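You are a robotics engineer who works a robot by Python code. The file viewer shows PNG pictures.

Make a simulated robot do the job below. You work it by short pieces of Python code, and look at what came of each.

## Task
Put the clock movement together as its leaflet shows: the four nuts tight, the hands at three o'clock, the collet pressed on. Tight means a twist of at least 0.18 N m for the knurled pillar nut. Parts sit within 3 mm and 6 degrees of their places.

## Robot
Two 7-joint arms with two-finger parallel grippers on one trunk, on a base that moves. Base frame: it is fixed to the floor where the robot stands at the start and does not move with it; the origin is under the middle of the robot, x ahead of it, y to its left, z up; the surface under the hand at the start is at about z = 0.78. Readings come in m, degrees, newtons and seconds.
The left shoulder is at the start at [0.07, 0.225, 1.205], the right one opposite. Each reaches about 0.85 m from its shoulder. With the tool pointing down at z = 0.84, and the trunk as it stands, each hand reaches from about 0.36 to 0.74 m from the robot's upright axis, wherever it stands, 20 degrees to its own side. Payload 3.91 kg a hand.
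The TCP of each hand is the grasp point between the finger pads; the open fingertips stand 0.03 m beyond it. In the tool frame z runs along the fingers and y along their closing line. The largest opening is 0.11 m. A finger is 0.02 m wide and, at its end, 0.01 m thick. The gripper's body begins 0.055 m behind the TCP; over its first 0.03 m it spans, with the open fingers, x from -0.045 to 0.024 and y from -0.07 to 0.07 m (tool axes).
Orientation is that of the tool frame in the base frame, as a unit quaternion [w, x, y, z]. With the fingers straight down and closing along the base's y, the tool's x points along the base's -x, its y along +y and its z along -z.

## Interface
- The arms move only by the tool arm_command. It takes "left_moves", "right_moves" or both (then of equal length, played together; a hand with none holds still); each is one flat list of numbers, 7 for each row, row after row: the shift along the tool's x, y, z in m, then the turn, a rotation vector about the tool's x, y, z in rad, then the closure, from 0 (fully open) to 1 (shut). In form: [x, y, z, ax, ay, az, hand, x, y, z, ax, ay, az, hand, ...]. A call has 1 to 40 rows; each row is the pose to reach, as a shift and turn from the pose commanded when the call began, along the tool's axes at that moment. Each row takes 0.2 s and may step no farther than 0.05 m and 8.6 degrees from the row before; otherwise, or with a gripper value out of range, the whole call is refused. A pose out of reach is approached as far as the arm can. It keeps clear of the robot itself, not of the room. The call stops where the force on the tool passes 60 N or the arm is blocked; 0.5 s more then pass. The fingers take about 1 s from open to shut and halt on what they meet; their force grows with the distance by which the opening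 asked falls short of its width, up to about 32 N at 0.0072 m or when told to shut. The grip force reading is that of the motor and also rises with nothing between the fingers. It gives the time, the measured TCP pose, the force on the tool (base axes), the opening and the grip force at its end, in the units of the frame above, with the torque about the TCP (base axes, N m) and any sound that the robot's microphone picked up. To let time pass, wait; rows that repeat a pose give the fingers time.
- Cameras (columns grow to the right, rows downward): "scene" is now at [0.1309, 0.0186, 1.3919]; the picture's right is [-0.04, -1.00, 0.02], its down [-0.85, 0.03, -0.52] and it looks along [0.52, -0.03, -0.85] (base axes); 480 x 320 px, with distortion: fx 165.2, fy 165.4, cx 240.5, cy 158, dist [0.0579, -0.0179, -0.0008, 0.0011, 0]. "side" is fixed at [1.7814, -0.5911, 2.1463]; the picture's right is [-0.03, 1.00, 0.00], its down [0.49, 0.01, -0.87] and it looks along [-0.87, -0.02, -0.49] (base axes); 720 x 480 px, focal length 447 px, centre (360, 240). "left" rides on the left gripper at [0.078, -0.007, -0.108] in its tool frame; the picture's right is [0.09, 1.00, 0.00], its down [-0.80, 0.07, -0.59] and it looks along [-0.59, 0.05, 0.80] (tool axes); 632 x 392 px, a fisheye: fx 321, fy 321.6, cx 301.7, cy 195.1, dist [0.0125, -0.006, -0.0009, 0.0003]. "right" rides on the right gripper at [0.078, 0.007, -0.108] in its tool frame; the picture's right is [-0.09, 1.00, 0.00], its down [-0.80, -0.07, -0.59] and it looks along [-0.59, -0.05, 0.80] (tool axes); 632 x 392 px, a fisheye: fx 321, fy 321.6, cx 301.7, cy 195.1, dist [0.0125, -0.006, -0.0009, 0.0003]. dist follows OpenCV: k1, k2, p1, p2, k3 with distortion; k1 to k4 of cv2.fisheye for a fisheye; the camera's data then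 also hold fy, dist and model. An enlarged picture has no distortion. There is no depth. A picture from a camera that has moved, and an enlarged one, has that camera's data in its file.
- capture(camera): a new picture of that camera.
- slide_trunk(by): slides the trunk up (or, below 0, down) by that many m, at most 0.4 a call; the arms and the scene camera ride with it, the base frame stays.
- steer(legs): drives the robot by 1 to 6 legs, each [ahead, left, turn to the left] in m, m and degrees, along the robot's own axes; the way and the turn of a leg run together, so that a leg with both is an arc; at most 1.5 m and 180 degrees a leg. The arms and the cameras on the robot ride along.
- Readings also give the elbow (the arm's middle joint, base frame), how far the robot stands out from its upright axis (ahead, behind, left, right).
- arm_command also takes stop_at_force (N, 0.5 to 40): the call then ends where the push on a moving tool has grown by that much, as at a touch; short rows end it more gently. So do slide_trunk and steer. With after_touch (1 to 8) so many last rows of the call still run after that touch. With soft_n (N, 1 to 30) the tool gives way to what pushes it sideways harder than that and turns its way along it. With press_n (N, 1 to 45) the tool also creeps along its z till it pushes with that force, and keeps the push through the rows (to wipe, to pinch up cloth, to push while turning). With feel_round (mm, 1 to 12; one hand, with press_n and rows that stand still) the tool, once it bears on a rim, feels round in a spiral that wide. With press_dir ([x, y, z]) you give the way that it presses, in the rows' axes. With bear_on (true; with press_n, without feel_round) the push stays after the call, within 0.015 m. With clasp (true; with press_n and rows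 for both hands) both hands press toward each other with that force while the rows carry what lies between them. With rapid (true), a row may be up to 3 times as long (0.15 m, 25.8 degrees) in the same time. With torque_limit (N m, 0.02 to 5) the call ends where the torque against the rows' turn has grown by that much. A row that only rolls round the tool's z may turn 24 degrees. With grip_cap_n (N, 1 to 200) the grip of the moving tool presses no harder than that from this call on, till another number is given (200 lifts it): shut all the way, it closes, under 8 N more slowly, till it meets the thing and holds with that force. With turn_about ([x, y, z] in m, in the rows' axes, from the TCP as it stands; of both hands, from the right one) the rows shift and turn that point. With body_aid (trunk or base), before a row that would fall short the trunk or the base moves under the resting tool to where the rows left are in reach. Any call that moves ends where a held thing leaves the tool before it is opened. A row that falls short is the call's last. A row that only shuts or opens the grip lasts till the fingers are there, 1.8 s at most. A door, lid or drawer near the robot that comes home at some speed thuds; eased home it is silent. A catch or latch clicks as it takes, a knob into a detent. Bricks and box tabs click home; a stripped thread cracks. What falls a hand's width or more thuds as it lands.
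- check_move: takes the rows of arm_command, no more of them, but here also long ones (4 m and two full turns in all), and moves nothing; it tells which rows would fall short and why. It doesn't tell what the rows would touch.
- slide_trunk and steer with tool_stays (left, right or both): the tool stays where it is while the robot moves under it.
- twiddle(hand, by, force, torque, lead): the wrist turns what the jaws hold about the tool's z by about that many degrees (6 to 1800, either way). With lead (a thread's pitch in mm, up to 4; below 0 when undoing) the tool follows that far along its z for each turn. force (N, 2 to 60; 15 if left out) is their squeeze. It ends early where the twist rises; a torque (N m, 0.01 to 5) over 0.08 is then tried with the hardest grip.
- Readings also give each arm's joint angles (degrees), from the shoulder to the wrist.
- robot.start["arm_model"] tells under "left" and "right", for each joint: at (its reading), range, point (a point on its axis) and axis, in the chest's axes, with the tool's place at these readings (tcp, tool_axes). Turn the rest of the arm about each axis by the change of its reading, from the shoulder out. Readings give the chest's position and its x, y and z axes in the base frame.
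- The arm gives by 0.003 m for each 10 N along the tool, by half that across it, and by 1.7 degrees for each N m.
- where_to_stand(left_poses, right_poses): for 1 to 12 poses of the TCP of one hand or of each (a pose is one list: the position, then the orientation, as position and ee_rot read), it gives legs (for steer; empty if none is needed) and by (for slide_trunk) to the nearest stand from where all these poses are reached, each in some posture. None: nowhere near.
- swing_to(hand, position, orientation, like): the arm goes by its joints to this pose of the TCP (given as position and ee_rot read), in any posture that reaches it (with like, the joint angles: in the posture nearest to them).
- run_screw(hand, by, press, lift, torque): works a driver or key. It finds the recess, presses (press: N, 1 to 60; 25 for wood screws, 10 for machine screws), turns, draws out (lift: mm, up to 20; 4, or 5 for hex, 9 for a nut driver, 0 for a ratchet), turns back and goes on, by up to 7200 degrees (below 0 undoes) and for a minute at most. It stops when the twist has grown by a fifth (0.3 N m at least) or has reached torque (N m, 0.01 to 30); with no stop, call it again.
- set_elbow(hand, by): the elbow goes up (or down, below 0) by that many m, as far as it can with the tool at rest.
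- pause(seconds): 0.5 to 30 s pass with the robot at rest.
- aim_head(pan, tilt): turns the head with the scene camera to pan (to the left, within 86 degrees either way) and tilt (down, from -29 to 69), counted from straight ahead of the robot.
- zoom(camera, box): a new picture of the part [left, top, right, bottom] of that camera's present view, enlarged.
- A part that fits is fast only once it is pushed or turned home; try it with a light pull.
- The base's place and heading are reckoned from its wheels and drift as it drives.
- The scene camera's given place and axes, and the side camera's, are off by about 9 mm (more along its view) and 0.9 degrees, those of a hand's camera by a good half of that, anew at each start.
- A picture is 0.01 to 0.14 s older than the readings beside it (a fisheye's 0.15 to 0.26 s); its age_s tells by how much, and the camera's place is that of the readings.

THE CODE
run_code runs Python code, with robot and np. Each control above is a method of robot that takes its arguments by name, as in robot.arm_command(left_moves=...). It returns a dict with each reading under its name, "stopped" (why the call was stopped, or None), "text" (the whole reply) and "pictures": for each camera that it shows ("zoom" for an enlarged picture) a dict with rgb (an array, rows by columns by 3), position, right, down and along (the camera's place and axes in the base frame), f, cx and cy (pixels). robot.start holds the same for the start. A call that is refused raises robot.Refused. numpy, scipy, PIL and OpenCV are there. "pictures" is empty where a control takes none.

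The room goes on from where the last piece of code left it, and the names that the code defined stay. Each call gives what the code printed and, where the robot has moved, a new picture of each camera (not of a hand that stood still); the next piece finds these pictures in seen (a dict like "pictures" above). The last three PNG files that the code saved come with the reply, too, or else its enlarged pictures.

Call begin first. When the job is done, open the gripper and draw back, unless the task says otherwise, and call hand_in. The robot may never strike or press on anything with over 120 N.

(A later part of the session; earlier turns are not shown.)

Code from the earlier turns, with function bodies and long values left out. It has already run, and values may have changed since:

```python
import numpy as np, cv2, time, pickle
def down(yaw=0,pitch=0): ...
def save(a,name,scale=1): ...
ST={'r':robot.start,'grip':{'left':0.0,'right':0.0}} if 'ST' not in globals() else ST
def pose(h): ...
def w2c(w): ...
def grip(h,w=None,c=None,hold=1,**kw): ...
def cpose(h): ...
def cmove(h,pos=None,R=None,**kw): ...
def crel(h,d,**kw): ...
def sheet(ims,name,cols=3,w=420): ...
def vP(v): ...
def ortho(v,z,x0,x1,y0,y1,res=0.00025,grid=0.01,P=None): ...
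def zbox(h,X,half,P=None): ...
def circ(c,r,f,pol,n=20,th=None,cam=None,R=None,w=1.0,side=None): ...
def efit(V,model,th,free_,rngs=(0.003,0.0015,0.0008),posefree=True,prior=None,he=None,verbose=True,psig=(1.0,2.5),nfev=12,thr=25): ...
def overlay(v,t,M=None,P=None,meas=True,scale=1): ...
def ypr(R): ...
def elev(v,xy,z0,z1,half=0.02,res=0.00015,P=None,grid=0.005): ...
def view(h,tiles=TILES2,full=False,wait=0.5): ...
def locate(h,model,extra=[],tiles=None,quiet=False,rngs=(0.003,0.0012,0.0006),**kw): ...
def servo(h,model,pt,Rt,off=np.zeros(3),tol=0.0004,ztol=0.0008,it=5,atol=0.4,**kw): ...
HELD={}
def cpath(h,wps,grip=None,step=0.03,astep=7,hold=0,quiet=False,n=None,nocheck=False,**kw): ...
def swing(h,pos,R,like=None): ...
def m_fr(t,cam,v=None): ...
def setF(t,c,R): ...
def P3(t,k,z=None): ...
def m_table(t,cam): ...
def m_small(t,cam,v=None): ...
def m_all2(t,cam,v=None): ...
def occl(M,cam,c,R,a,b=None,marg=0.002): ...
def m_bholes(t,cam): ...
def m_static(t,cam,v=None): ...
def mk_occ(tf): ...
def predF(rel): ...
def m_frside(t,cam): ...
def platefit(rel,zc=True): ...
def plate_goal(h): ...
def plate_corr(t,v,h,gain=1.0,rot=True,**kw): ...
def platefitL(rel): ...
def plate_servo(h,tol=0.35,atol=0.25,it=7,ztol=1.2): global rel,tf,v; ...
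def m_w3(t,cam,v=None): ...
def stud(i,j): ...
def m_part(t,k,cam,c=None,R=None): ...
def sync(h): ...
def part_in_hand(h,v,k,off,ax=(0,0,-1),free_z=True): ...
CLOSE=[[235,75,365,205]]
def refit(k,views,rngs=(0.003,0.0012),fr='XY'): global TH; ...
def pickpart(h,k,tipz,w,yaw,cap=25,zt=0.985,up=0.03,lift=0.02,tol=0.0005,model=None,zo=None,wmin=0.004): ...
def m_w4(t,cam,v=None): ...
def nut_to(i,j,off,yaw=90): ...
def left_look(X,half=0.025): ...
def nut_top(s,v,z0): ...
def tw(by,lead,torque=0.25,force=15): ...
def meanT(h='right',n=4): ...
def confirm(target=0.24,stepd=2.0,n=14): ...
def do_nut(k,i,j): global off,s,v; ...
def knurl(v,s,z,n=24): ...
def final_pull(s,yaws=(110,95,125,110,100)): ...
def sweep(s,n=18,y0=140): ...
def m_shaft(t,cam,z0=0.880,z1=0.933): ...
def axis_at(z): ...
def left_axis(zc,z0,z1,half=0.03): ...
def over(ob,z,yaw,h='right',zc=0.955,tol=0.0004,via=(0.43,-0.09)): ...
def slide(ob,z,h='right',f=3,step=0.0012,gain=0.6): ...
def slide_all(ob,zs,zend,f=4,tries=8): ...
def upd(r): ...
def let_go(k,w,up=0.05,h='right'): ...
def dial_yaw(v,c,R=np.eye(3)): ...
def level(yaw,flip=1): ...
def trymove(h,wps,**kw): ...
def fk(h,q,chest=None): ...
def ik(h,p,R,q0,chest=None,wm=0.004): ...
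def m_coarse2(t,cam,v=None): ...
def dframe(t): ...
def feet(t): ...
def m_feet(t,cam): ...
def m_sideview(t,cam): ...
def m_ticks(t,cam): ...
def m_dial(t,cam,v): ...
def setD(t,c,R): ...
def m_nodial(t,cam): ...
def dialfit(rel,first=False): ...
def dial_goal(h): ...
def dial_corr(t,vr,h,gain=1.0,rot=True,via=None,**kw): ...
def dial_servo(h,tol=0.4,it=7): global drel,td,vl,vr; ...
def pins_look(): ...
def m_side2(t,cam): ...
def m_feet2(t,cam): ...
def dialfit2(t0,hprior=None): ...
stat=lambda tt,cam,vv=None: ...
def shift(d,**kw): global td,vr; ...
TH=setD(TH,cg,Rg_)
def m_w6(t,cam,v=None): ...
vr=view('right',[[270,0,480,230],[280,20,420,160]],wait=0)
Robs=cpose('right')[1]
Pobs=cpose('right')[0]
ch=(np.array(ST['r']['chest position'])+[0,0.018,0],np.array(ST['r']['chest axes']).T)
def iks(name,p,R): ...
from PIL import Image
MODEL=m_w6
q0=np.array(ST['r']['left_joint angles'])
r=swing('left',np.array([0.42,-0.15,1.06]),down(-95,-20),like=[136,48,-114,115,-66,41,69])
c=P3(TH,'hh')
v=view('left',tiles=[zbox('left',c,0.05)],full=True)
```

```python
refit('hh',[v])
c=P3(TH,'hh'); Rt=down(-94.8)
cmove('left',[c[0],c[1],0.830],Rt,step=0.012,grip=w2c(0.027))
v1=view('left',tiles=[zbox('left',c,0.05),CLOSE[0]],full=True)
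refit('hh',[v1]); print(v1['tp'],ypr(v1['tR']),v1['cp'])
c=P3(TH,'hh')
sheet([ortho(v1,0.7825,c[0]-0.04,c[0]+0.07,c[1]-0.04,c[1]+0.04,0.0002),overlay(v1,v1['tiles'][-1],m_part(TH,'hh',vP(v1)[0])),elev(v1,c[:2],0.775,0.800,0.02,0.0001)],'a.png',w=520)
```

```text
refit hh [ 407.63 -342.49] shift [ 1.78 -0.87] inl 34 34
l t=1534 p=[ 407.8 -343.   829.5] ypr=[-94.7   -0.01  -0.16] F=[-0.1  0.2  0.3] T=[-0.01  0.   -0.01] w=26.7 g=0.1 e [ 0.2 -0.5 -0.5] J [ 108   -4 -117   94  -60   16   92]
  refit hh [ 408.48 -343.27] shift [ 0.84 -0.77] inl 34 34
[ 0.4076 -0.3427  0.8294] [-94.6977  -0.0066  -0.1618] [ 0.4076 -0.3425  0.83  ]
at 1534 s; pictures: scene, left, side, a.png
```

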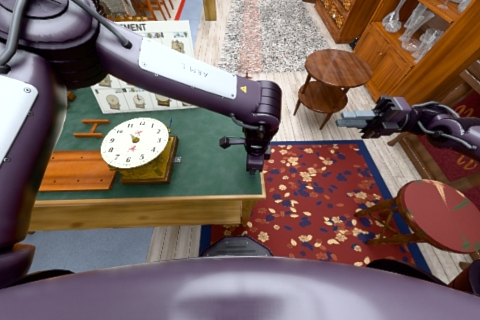

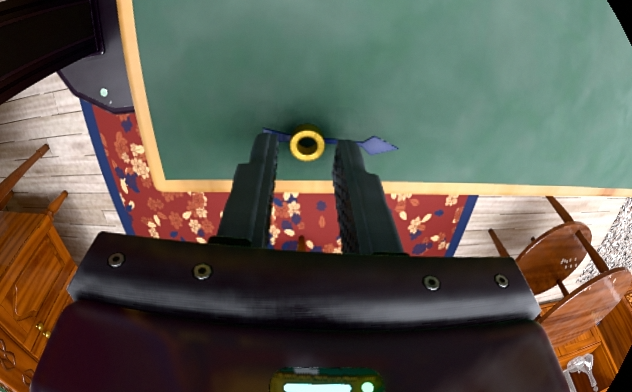

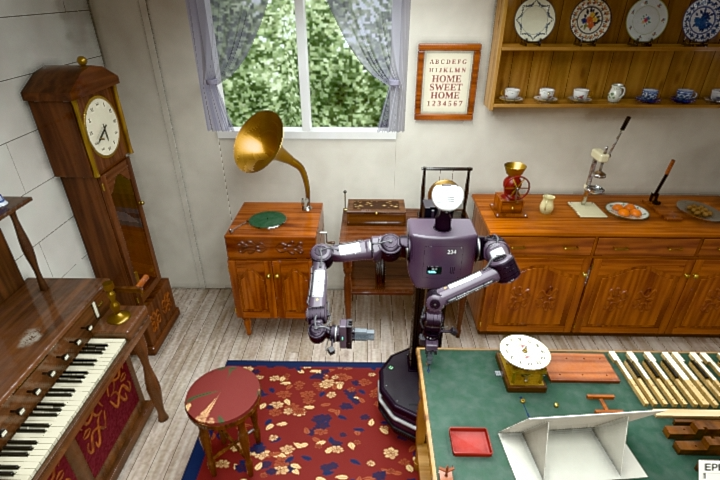

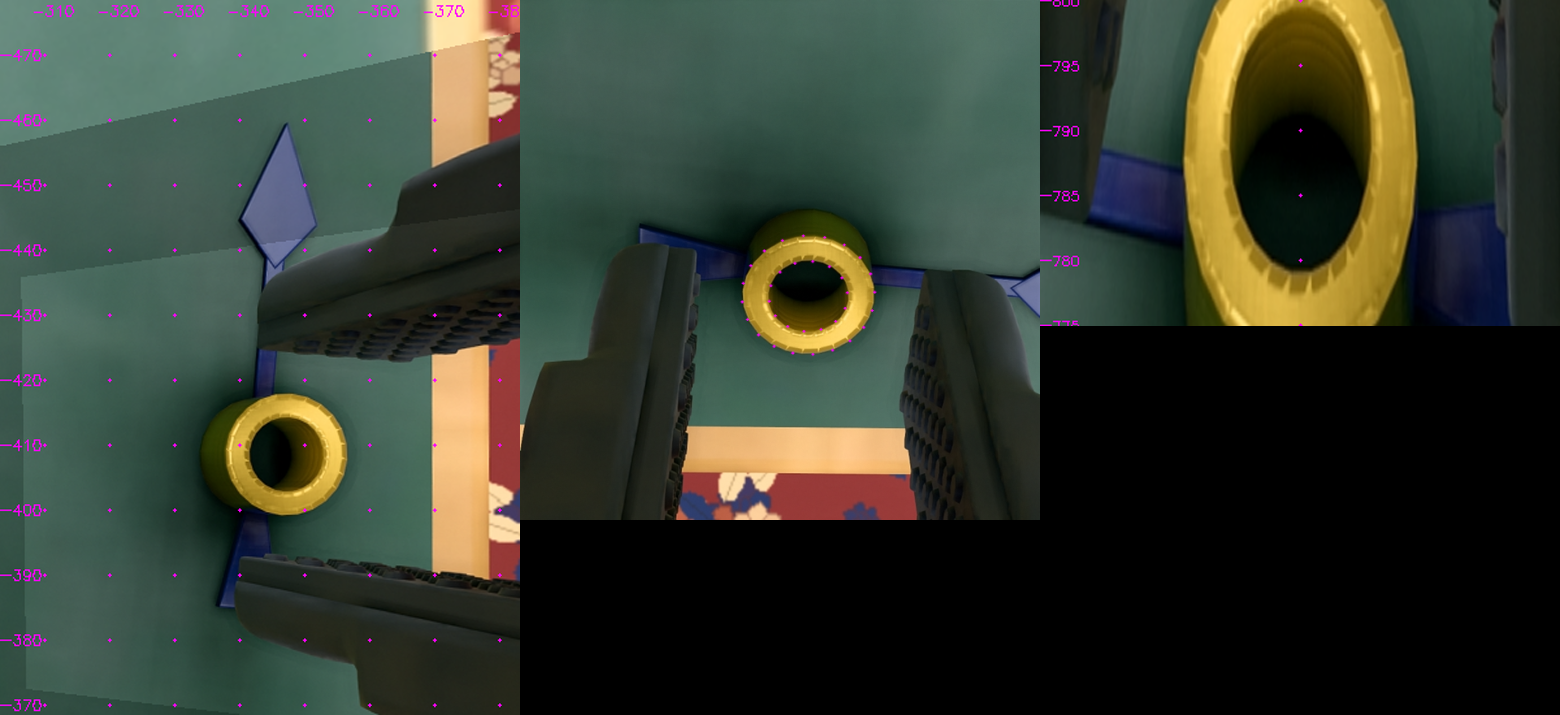

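```python
c=P3(TH,'hh')
cmove('left',[c[0],c[1],0.8165],Rt,step=0.003,stop_at_force=4)
v2=view('left',tiles=[zbox('left',c,0.05),CLOSE[0]]); refit('hh',[v2]); print(v2['tp'],v2['cp'])
r=crel('left',[0,0,-0.007],step=0.0004,stop_at_force=2)
print(r['stopped'],r.get('left_mean force'))
r=robot.pause(seconds=0.6); upd(r); print(r['left_position'],r['left_mean force'])
v3=view('left',tiles=[zbox('left',c,0.05),CLOSE[0]]); old=dict(TH); refit('hh',[v3]); print(v3['tp'],v3['cp'])
c=P3(TH,'hh'); print('off',v3['tR'].T@(c-v3['tp'])*1e3)
sheet([overlay(v3,v3['tiles'][-1],m_part(TH,'hh',vP(v3)[0])),ortho(v3,0.7825,c[0]-0.04,c[0]+0.07,c[1]-0.04,c[1]+0.04,0.0002)],'a.png',w=520,cols=2)
```

```text
l t=1536 p=[ 408.9 -342.5  816. ] ypr=[-94.7   -0.01  -0.16] F=[-1.  -1.   0.6] T=[-0.01  0.01  0.01] w=26.7 g=0.1 e [ 0.4  0.8 -0.5] J [ 107   -5 -119   93  -58   15   92]
  refit hh [ 408.29 -342.93] shift [-0.18  0.34] inl 32 34
[ 0.4089 -0.3422  0.8161] [ 0.4085 -0.3433  0.8165]
(resync) l t=1540 p=[ 408.3 -343.4  810.8] ypr=[-94.7   -0.01  -0.16] F=[ 0.1 -0.6  1.2] T=[-0.02  0.07  0.  ] w=26.6 g=0.2 STOP:stopped in row 15 (left hand): the force on the tool changed by as much as was asked; the commanded pose now lies on the row's line, as far along as the tool got e [-0.2 -0.1  1.3] J [ 106   -5 -120   93  -58   15   92]
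stopped in row 15 (left hand): the force on the tool changed by as much as was asked; the commanded pose now lies on the row's line, as far along as the tool got None
[0.4083, -0.3434, 0.8108] [0.27, -0.03, 1.6]
  refit hh [ 407.95 -343.67] shift [-0.34 -0.74] inl 30 34
[ 0.4083 -0.3433  0.8108] [ 0.4083 -0.3434  0.8118]
off [-0.399  -0.2565 20.7188]
at 1541 s; pictures: scene, left, side, a.png
```

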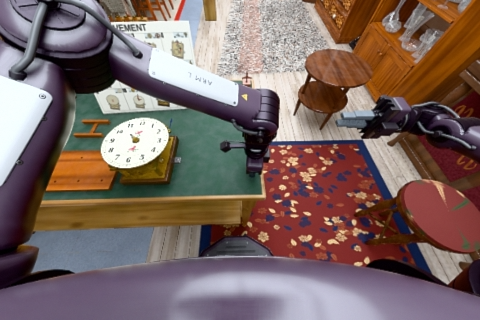

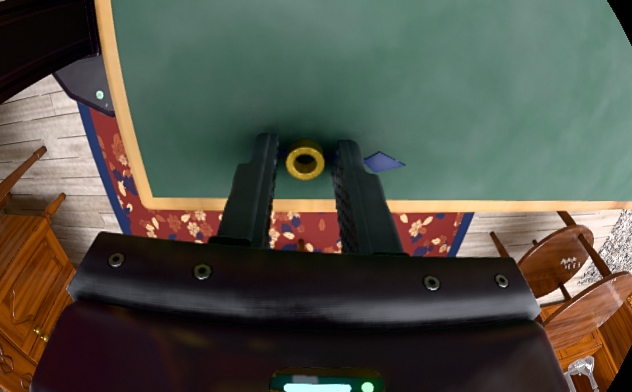

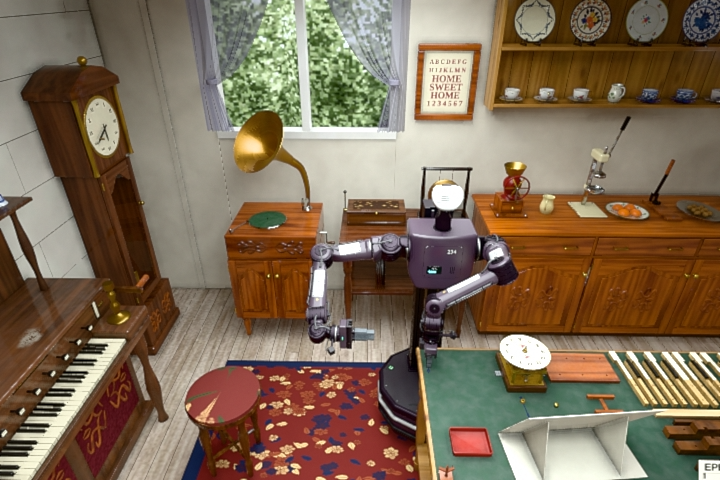

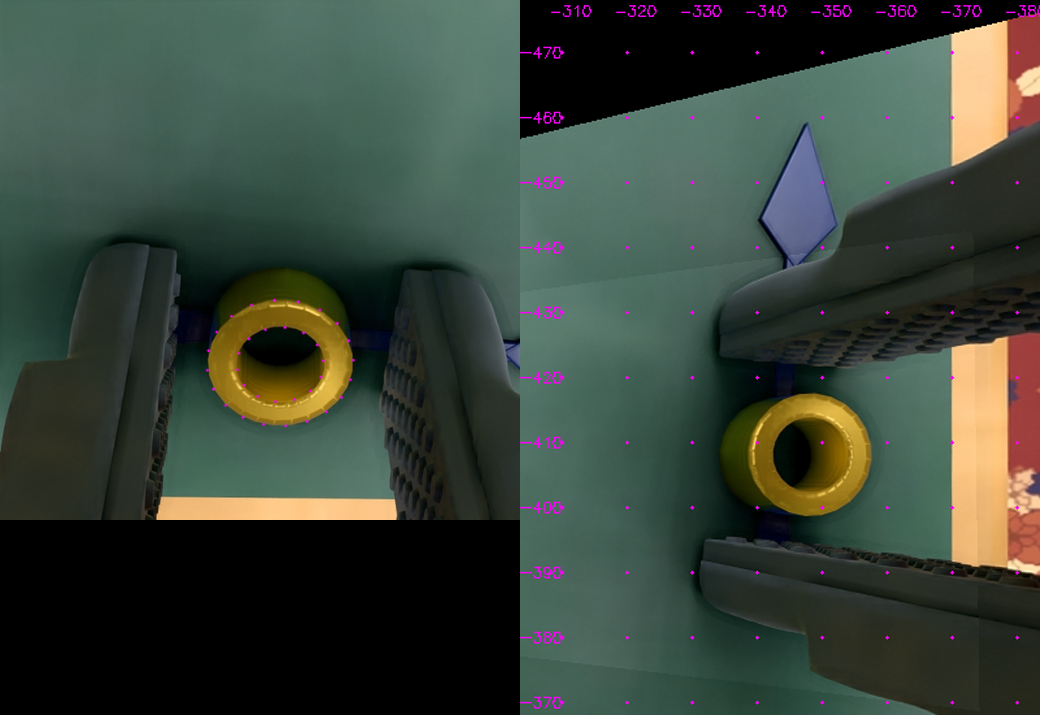

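```python
r=crel('left',[0,0,0.0014],step=0.0005); r=robot.pause(seconds=0.6); upd(r); print(r['left_position'],r['left_mean force'])
v4=view('left',tiles=[zbox('left',c,0.05),CLOSE[0]]); 
Wv=[dict(v4)]; t=efit(Wv,lambda t,c,v:m_part(t,'hh',c),TH,['hhX','hhY'],rngs=(0.003,0.0012),posefree=False,verbose=False); print('off before',v4['tR'].T@(P3(t,'hh')-v4['tp'])*1e3,v4['tp'])
r=grip('left',c=1.0,grip_cap_n=25,hold=3); print(r['left_width'],r['left_grasp_force'],r.get('left_mean force'))
HELD['left']='hh'
r=crel('left',[0,0,0.02],step=0.003,stop_at_force=8)
v5=view('left',tiles=[zbox('left',c+[0,0,0.02],0.06),CLOSE[0]]); v5['p'],v5['R']=v5['tp'],v5['tR']
off0=v4['tR'].T@(P3(t,'hh')-v4['tp']); off0[1]=0
offh,im=part_in_hand('left',v5,'hh',off0)
c5=v5['p']+v5['R']@offh
sheet([im,ortho(v5,c5[2]-0.0075,c5[0]-0.04,c5[0]+0.07,c5[1]-0.04,c5[1]+0.04,0.0002)],'a.png',w=520,cols=2); print(c5)
```

```text
l t=1542 p=[ 407.8 -342.8  813.5] ypr=[-94.7   -0.01  -0.16] F=[-0.3  0.   0.2] T=[ 0.01  0.   -0.02] w=26.7 g=0.0 e [-0.5  0.6  0.3] J [ 106   -5 -120   93  -58   15   92]
[0.4079, -0.3427, 0.8135] [0.31, 0.14, -0.47]
off before [-0.9231  0.2256 23.4175] [ 0.4079 -0.3427  0.8135]
l t=1544 p=[ 407.6 -343.2  813.6] ypr=[-94.78   0.17   0.16] F=[-0.3  0.2  0.3] T=[-0.02  0.   -0.01] w=17.0 g=21.7
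0.017 21.7 [0.08, -0.1, 0.35]
l t=1546 p=[ 408.1 -345.1  833.5] ypr=[-94.78   0.08   0.08] F=[0.2 1.  0.3] T=[ 0.01  0.   -0.04] w=17.0 g=22.2 e [-0.2 -1.7  0.3] J [ 108   -4 -118   94  -60   16   93]
  in hand [-0.73 -0.12 23.39] 10 14
[ 0.408  -0.3456  0.8099]
at 1546 s; pictures: scene, left, side, a.png
```

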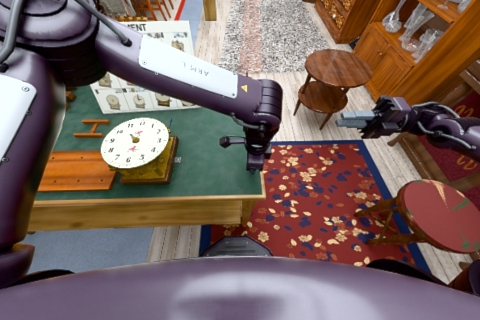

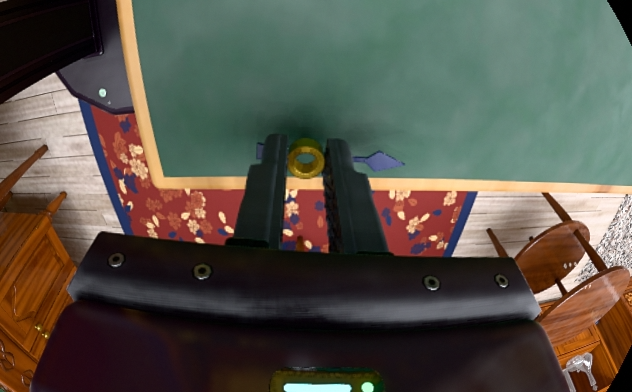

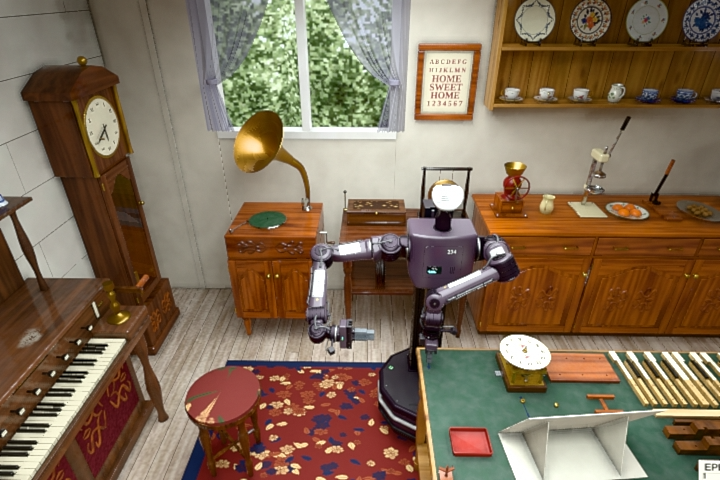

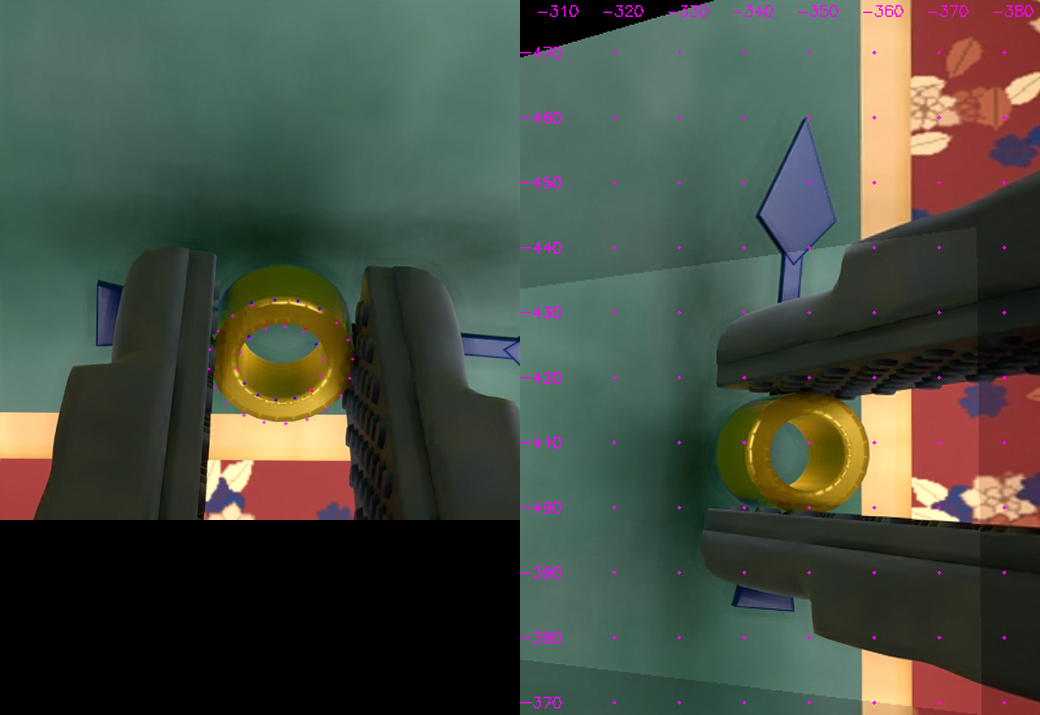

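```python
obh=np.array([-0.0003,-0.0001,0.0321])
Rt=down(-180.1); X=axis_at(0.95); top=X-Rt@obh; print(top)
p0=cpose('left')[0]
cpath('left',[([p0[0],p0[1]+0.01,0.93],None),([0.43,-0.2,0.985],down(-135)),([0.45,-0.10,0.985],Rt),([top[0],top[1],0.985],Rt)],step=0.02)
v=locate('left',MODEL,extra=CLOSE)
print(v['p'],ypr(v['R']),v['nin'],v['nall'])
sheet([overlay(v,t_,MODEL(TH,vP(v)[0])) for t_ in v['tiles']],'a.png',w=600,cols=2)
```

```text
[0.4576 0.0189 0.9821]
l t=1552 p=[457.9  20.3 985.1] ypr=[180.    -0.23   0.11] F=[ 0.5 -0.4 -0.1] T=[-0.03 -0.02  0.01] w=17.0 g=22.4 e [0.3 1.4 0.1] J [ 145   48 -142  109  -73   30  -41]
  vis p=[456.44  21.8  985.2 ] ypr=[179.72  -0.1    0.04] inl 231/273 sd=[0.16 0.11 0.1 ] vs cmd [-1.1  2.9  0.2]
[0.4564 0.0218 0.9852] [179.7198  -0.0955   0.0369] 231 273
at 1553 s; pictures: scene, left, side, a.png
```

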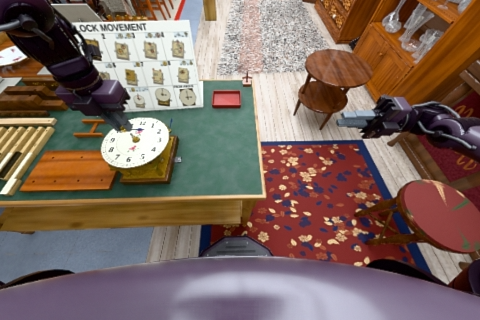

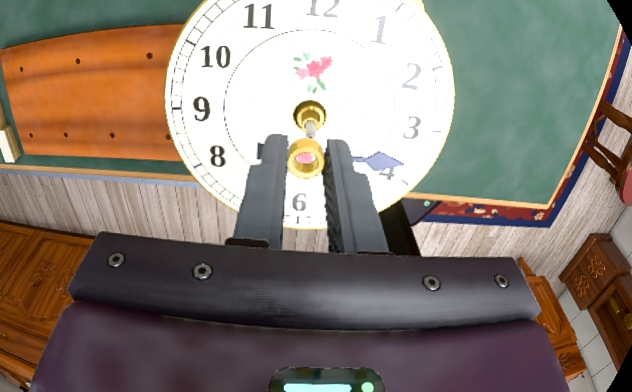

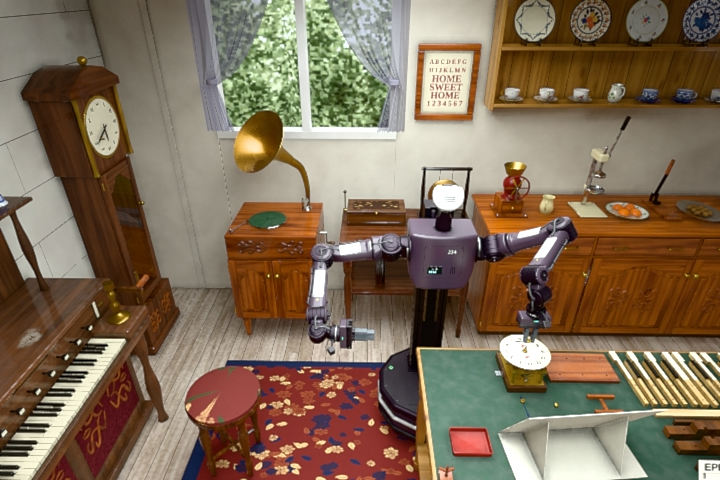

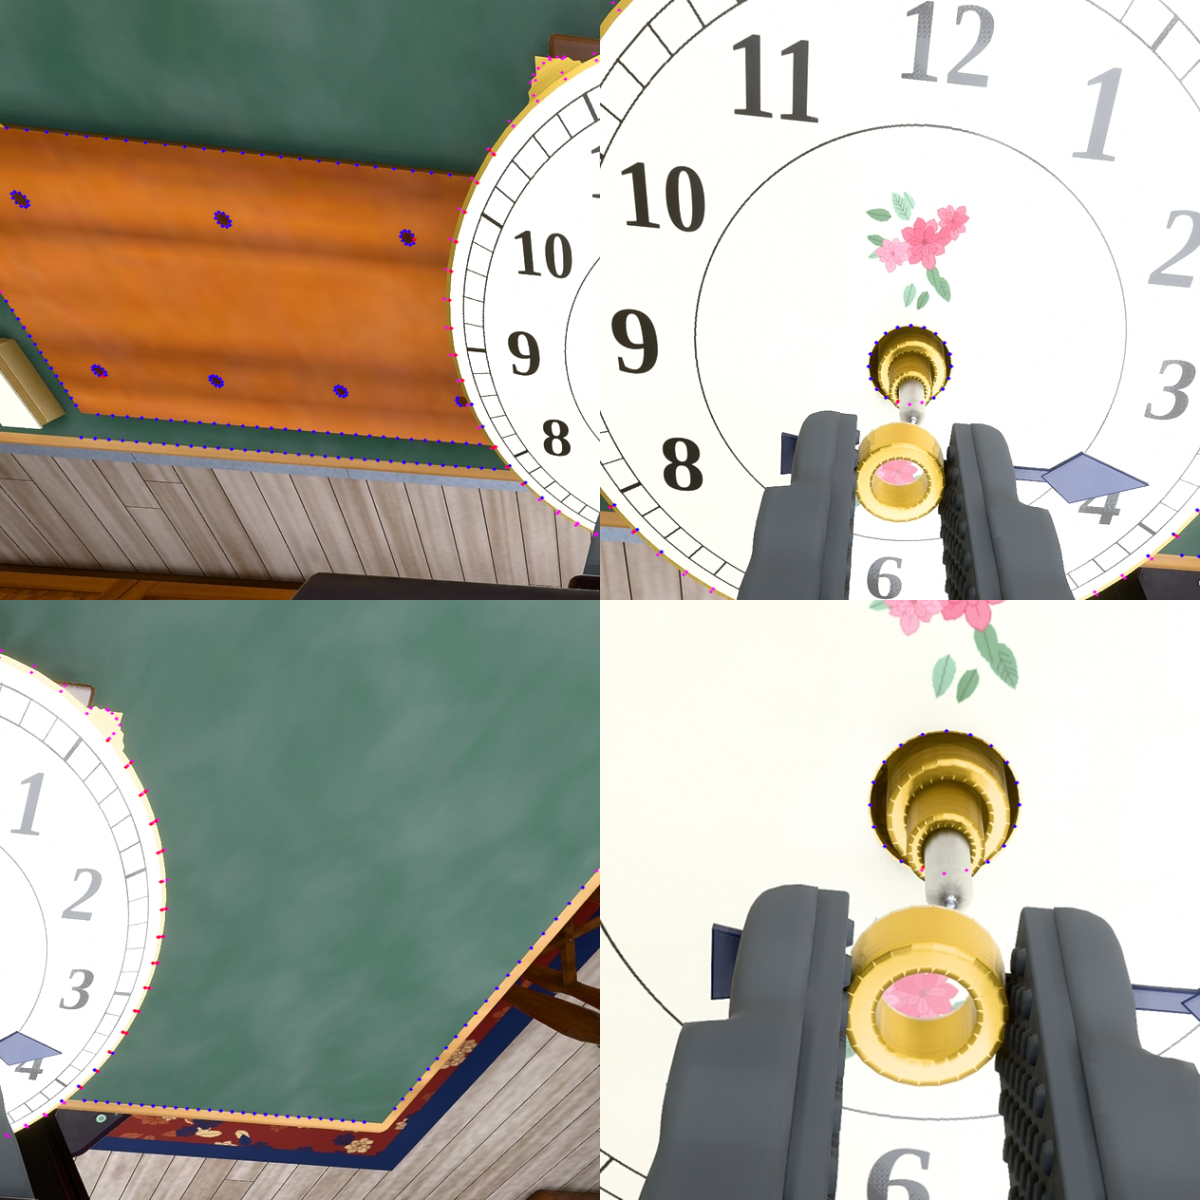

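```python
print(Pobs,np.round(Robs,2)); sync('right')
cpath('right',[([0.42,-0.30,0.95],Robs),(np.array(Pobs)+[0,0,0.012],Robs)],step=0.03)
RT=[[270,0,480,230],[280,20,420,160]]
def rview(z0=0.900,z1=0.965,half=0.03,zc=0.93):
    vr=view('right',tiles=[RT[0],zbox('right',axis_at(zc),0.036)],wait=0.3)
    efit([vr],lambda t,c,v:occl(m_side2(t,c),c,*dframe(t),0.095),TH,[],thr=7,psig=(3,4),verbose=False); ST['vright']=vr
    print('  right fit',vr['nin'],vr['nall'],np.round(vP(vr)[0]*1e3,1))
    return vr,elev(vr,axis_at(zc)[:2],z0,z1,half,(z1-z0)/600)
vr,im=rview()
sheet([im]+[overlay(vr,t_,occl(m_side2(TH,vP(vr)[0]),vP(vr)[0],*dframe(TH),0.095)) for t_ in vr['tiles']],'a.png',w=560)
```

```text
[ 0.4159 -0.1819  0.908 ] [[ 0.98  0.    0.21]
 [-0.21  0.01  0.98]
 [ 0.   -1.    0.01]]
r t=1556 p=[ 418.  -182.   918.2] ypr=[167.9   -0.17 -90.8 ] F=[-0.3 -0.2  0.1] T=[0.03 0.03 0.01] w=16.0 g=0.1 e [ 2.1 -0.1 -1.8] J [ 51  45 -89 113   8  12 -36]
Traceback (most recent call last):
  File "code110", line 9, in <module>
    vr,im=rview()
          ~~~~~^^
  File "code110", line 5, in rview
    vr=view('right',tiles=[RT[0],zbox('right',axis_at(zc),0.036)],wait=0.3)
Refused: 0.3 is not a number from 0.5 to 30
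at 1556 s; pictures: scene, right, side
```

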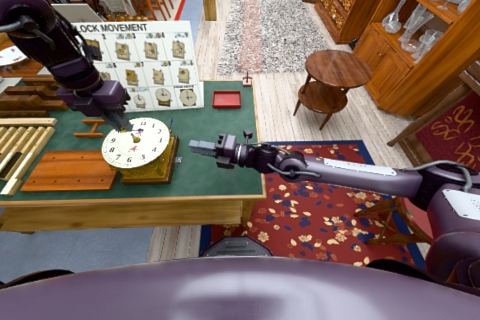

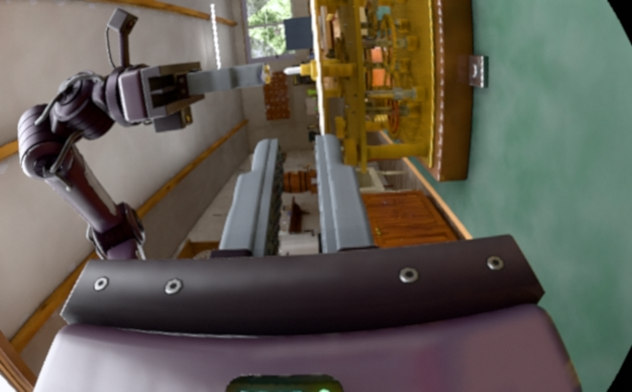

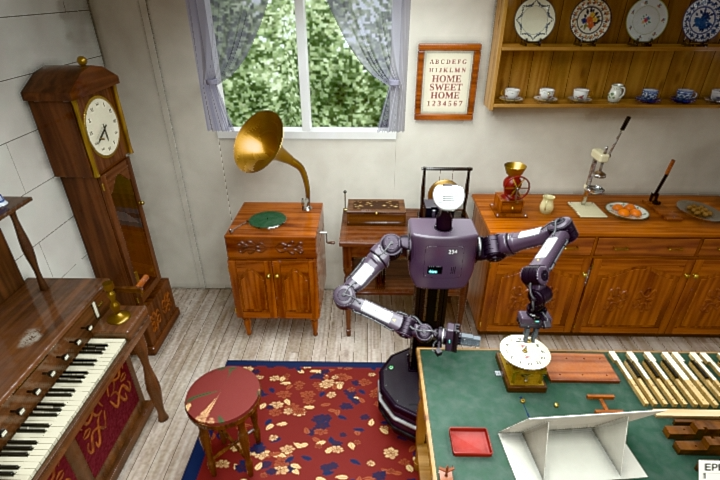

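```python
def rview(z0=0.900,z1=0.965,half=0.03,zc=0.93,wait=0):
    vr=view('right',tiles=[RT[0],zbox('right',axis_at(zc),0.036)],wait=wait)
    efit([vr],lambda t,c,v:occl(m_side2(t,c),c,*dframe(t),0.095),TH,[],thr=7,psig=(3,4),verbose=False); ST['vright']=vr
    print('  right fit',vr['nin'],vr['nall'],np.round(vP(vr)[0]*1e3,1))
    return vr,elev(vr,axis_at(zc)[:2],z0,z1,half,(z1-z0)/600)
v=servo('left',MODEL,axis_at(0.943),Rt,off=obh,tol=0.0004,ztol=0.001,it=6,atol=0.3,extra=CLOSE)
vr,im=rview()
sheet([im]+[overlay(vr,t_,occl(m_side2(TH,vP(vr)[0]),vP(vr)[0],*dframe(TH),0.095)) for t_ in vr['tiles']]+[overlay(v,v['tiles'][-1],circ(v['p']+v['R']@obh,0.009,0,0,30))],'a.png',w=600,cols=2)
```

```text
servo e=[  1.55  -4.67 -10.31] a=[ 0.16 -0.09  0.18] inl 221/266
BAD FIT
  right fit 73 100 [ 468.1 -299.1  911.5]
Traceback (most recent call last):
  File "code111", line 8, in <module>
    sheet([im]+[overlay(vr,t_,occl(m_side2(TH,vP(vr)[0]),vP(vr)[0],*dframe(TH),0.095)) for t_ in vr['tiles']]+[overlay(v,v['tiles'][-1],circ(v['p']+v['R']@obh,0.009,0,0,30))],'a.png',w=600,cols=2)
                                                                                                                         ~^^^^^^^^^
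TypeError: 'NoneType' object is not subscriptable
at 1557 s; pictures: scene, side, 3079_zoom.png, 3080_zoom.png, 3081_zoom.png
```

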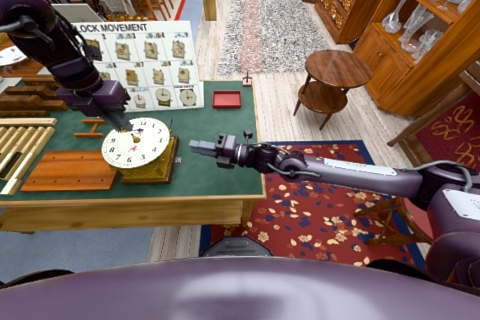

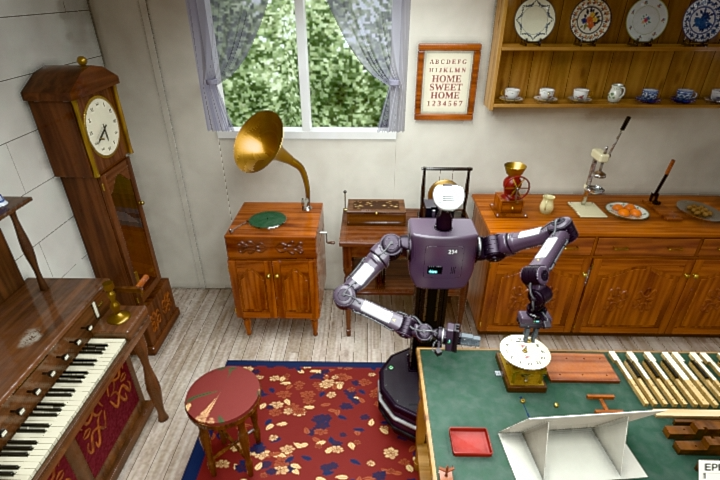

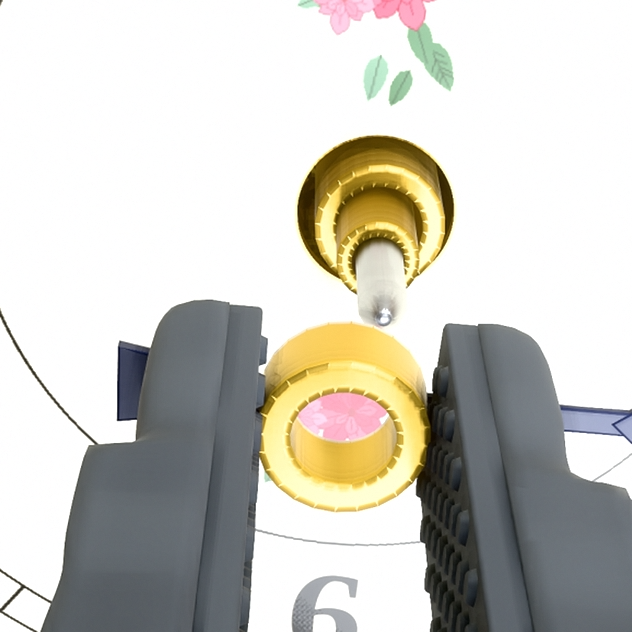

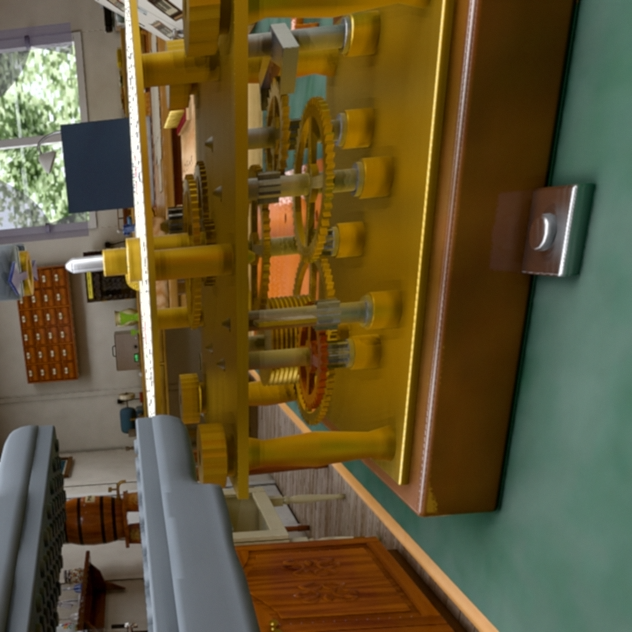

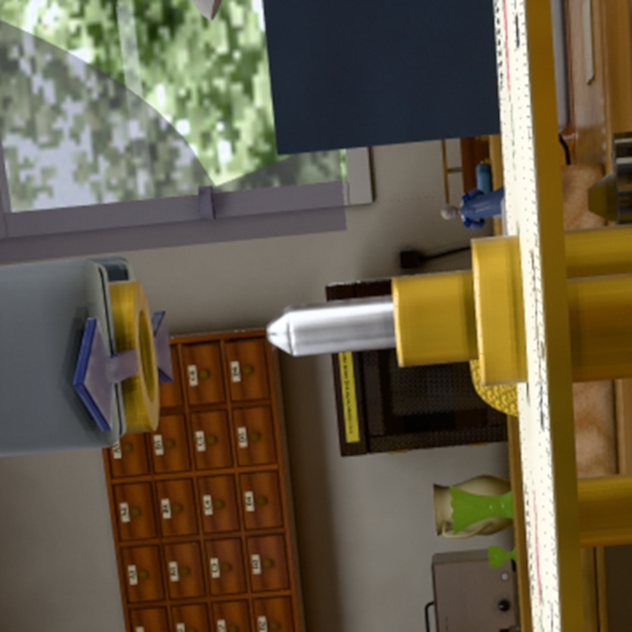

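```python
crel('left',[0.0015,-0.0042,-0.008],step=0.003,stop_at_force=3)
v=servo('left',MODEL,axis_at(0.943),Rt,off=obh,tol=0.0004,ztol=0.001,it=6,atol=0.3,extra=CLOSE)
vr,im=rview()
sheet([im,overlay(v,v['tiles'][-1],circ(v['p']+v['R']@obh,0.009,0,0,30))],'a.png',w=700,cols=2); print((v['p']+v['R']@obh)*1e3)
```

```text
l t=1559 p=[460.4  15.1 977.6] ypr=[180.    -0.11   0.  ] F=[-0.5 -0.7 -0.4] T=[0.01 0.02 0.01] w=17.0 g=22.0 e [1.3 0.4 0.6] J [ 143   47 -141  109  -72   29  -39]
  servo e=[-0.62  1.11 -3.6 ] a=[ 0.23 -0.03  0.13] inl 219/236
  servo e=[0.28 0.53 0.05] a=[ 0.23 -0.04  0.13] inl 220/223
  servo e=[ 0.18 -0.18 -0.33] a=[-0.23 -0.09  0.12] inl 223/227
  right fit 72 98 [ 468.  -299.3  911.8]
[457.074   19.128  943.3266]
at 1561 s; pictures: scene, left, side, a.png
```

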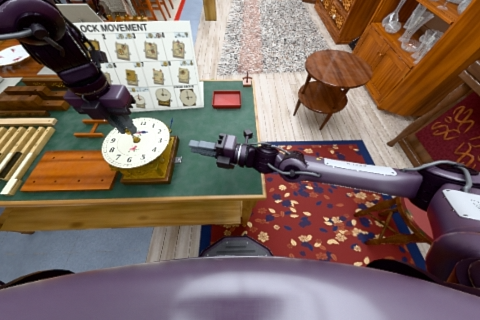

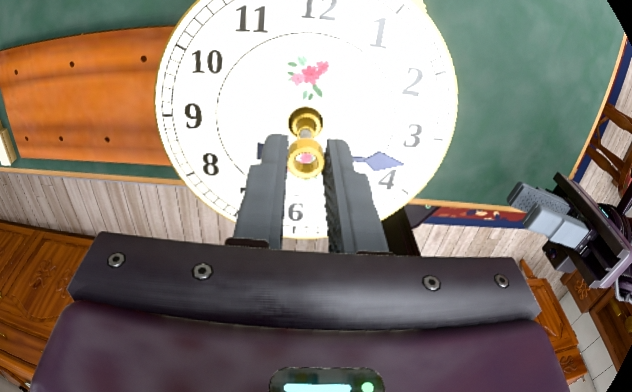

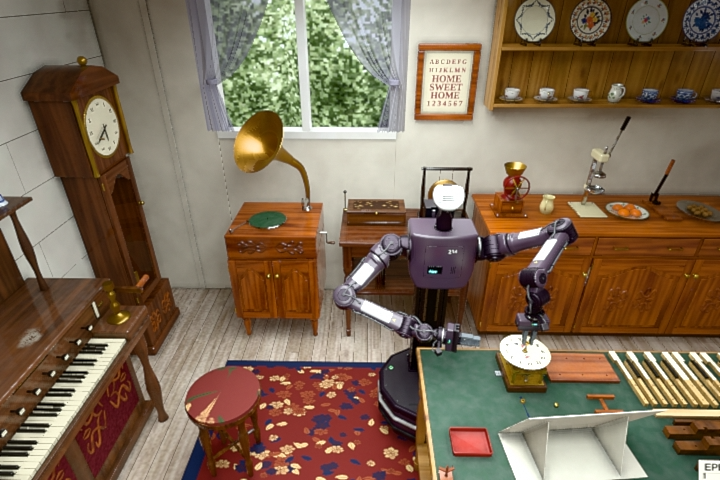

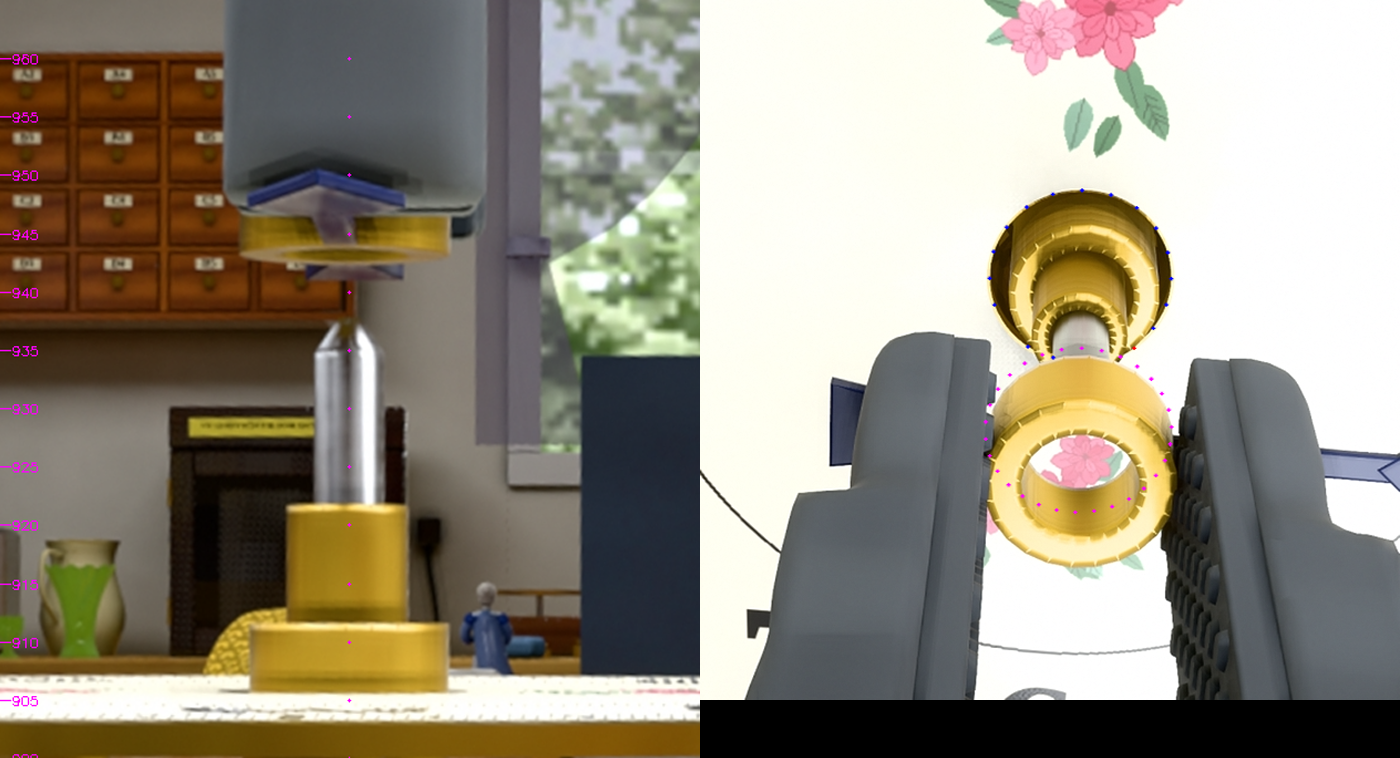

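```python
obh=np.array([-0.0004,-0.0001,0.0320])
r=crel('left',[0,0,-0.0185],step=0.002,stop_at_force=2.5)
v=servo('left',MODEL,axis_at(0.9235)-[0.0001,0,0],Rt,off=obh,tol=0.0003,ztol=0.001,it=6,atol=0.35,extra=CLOSE)
vr,im=rview(0.900,0.945,0.0225)
sheet([im,overlay(v,v['tiles'][-1],circ(v['p']+v['R']@obh,0.009,0,0,30))],'a.png',w=700,cols=2); print((v['p']+v['R']@obh)*1e3)
```

```text
l t=1563 p=[458.8  14.4 954.1] ypr=[-180.     -0.23   -0.46] F=[-0.1 -0.4 -0.1] T=[-0.03 -0.01 -0.01] w=17.0 g=22.3 e [ 0.1 -1.6 -0.8] J [ 138   49 -139  109  -72   25  -39]
  servo e=[-0.58  0.49 -0.74] a=[-0.23 -0.06  0.11] inl 199/203
  servo e=[ 0.16 -1.19 -0.29] a=[-0.23 -0.04  0.11] inl 198/201
  servo e=[-0.1  -0.23 -0.75] a=[ 0.16  0.12 -0.25] inl 197/201
  right fit 66 91 [ 468.1 -299.4  911.6]
[457.1672  19.1499 924.2474]
at 1566 s; pictures: scene, left, side, a.png
```

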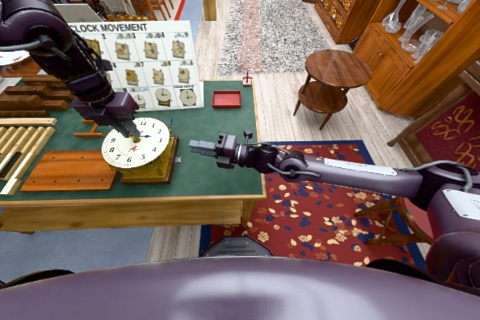

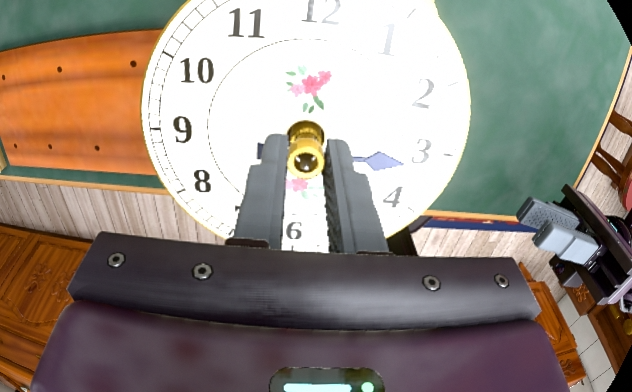

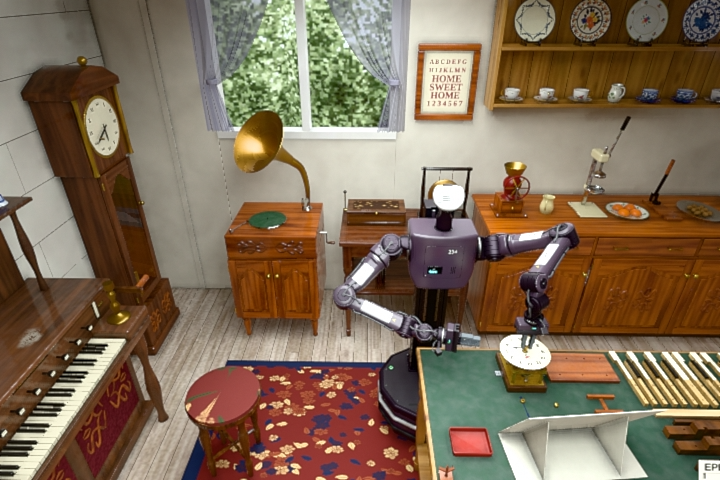

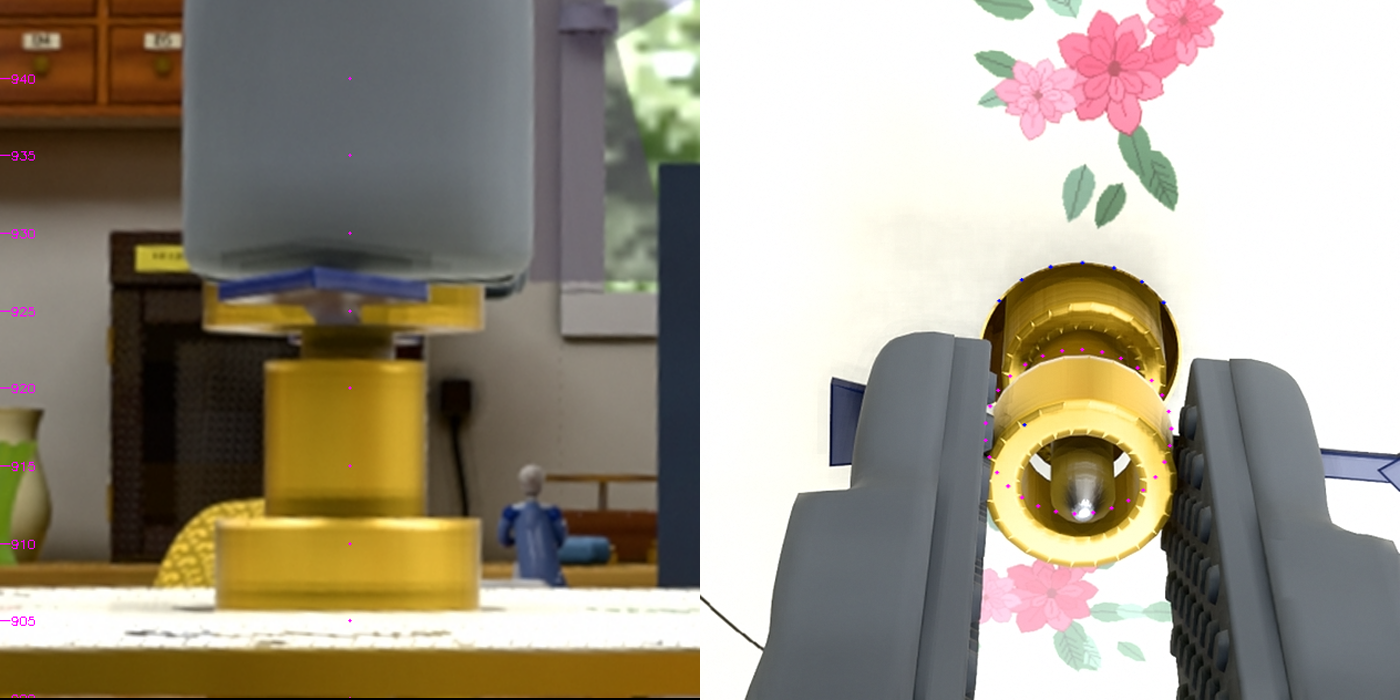

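```python
r=crel('left',[0,0,-0.0145],step=0.0006,stop_at_force=3)
v=locate('left',MODEL,extra=CLOSE,quiet=True); print((v['p']+v['R']@obh)*1e3,ypr(v['R']),ST['r'].get('left_mean force'))
vr,im=rview(0.900,0.945,0.0225)
sheet([im,overlay(v,v['tiles'][-1],circ(v['p']+v['R']@obh,0.009,0,0,30))],'a.png',w=700,cols=2)
```

```text
(resync) l t=1568 p=[459.2  16.6 952.6] ypr=[-179.66    0.      0.  ] F=[-0.4  0.2 -0.1] T=[-0.01 -0.01 -0.01] w=17.0 g=22.3 STOP:stopped in row 6 (left hand): the force on the tool changed by as much as was asked; the commanded pose now lies on the row's line, as far along as the tool got e [ 1.   0.9 13.1] J [ 138   50 -139  110  -72   24  -39]
[456.5921  18.6959 922.3549] [-179.8493    0.1157    0.1629] [0.14, 0.15, -0.02]
  right fit 68 93 [ 468.1 -299.3  911.7]
at 1568 s; pictures: scene, side, a.png
```

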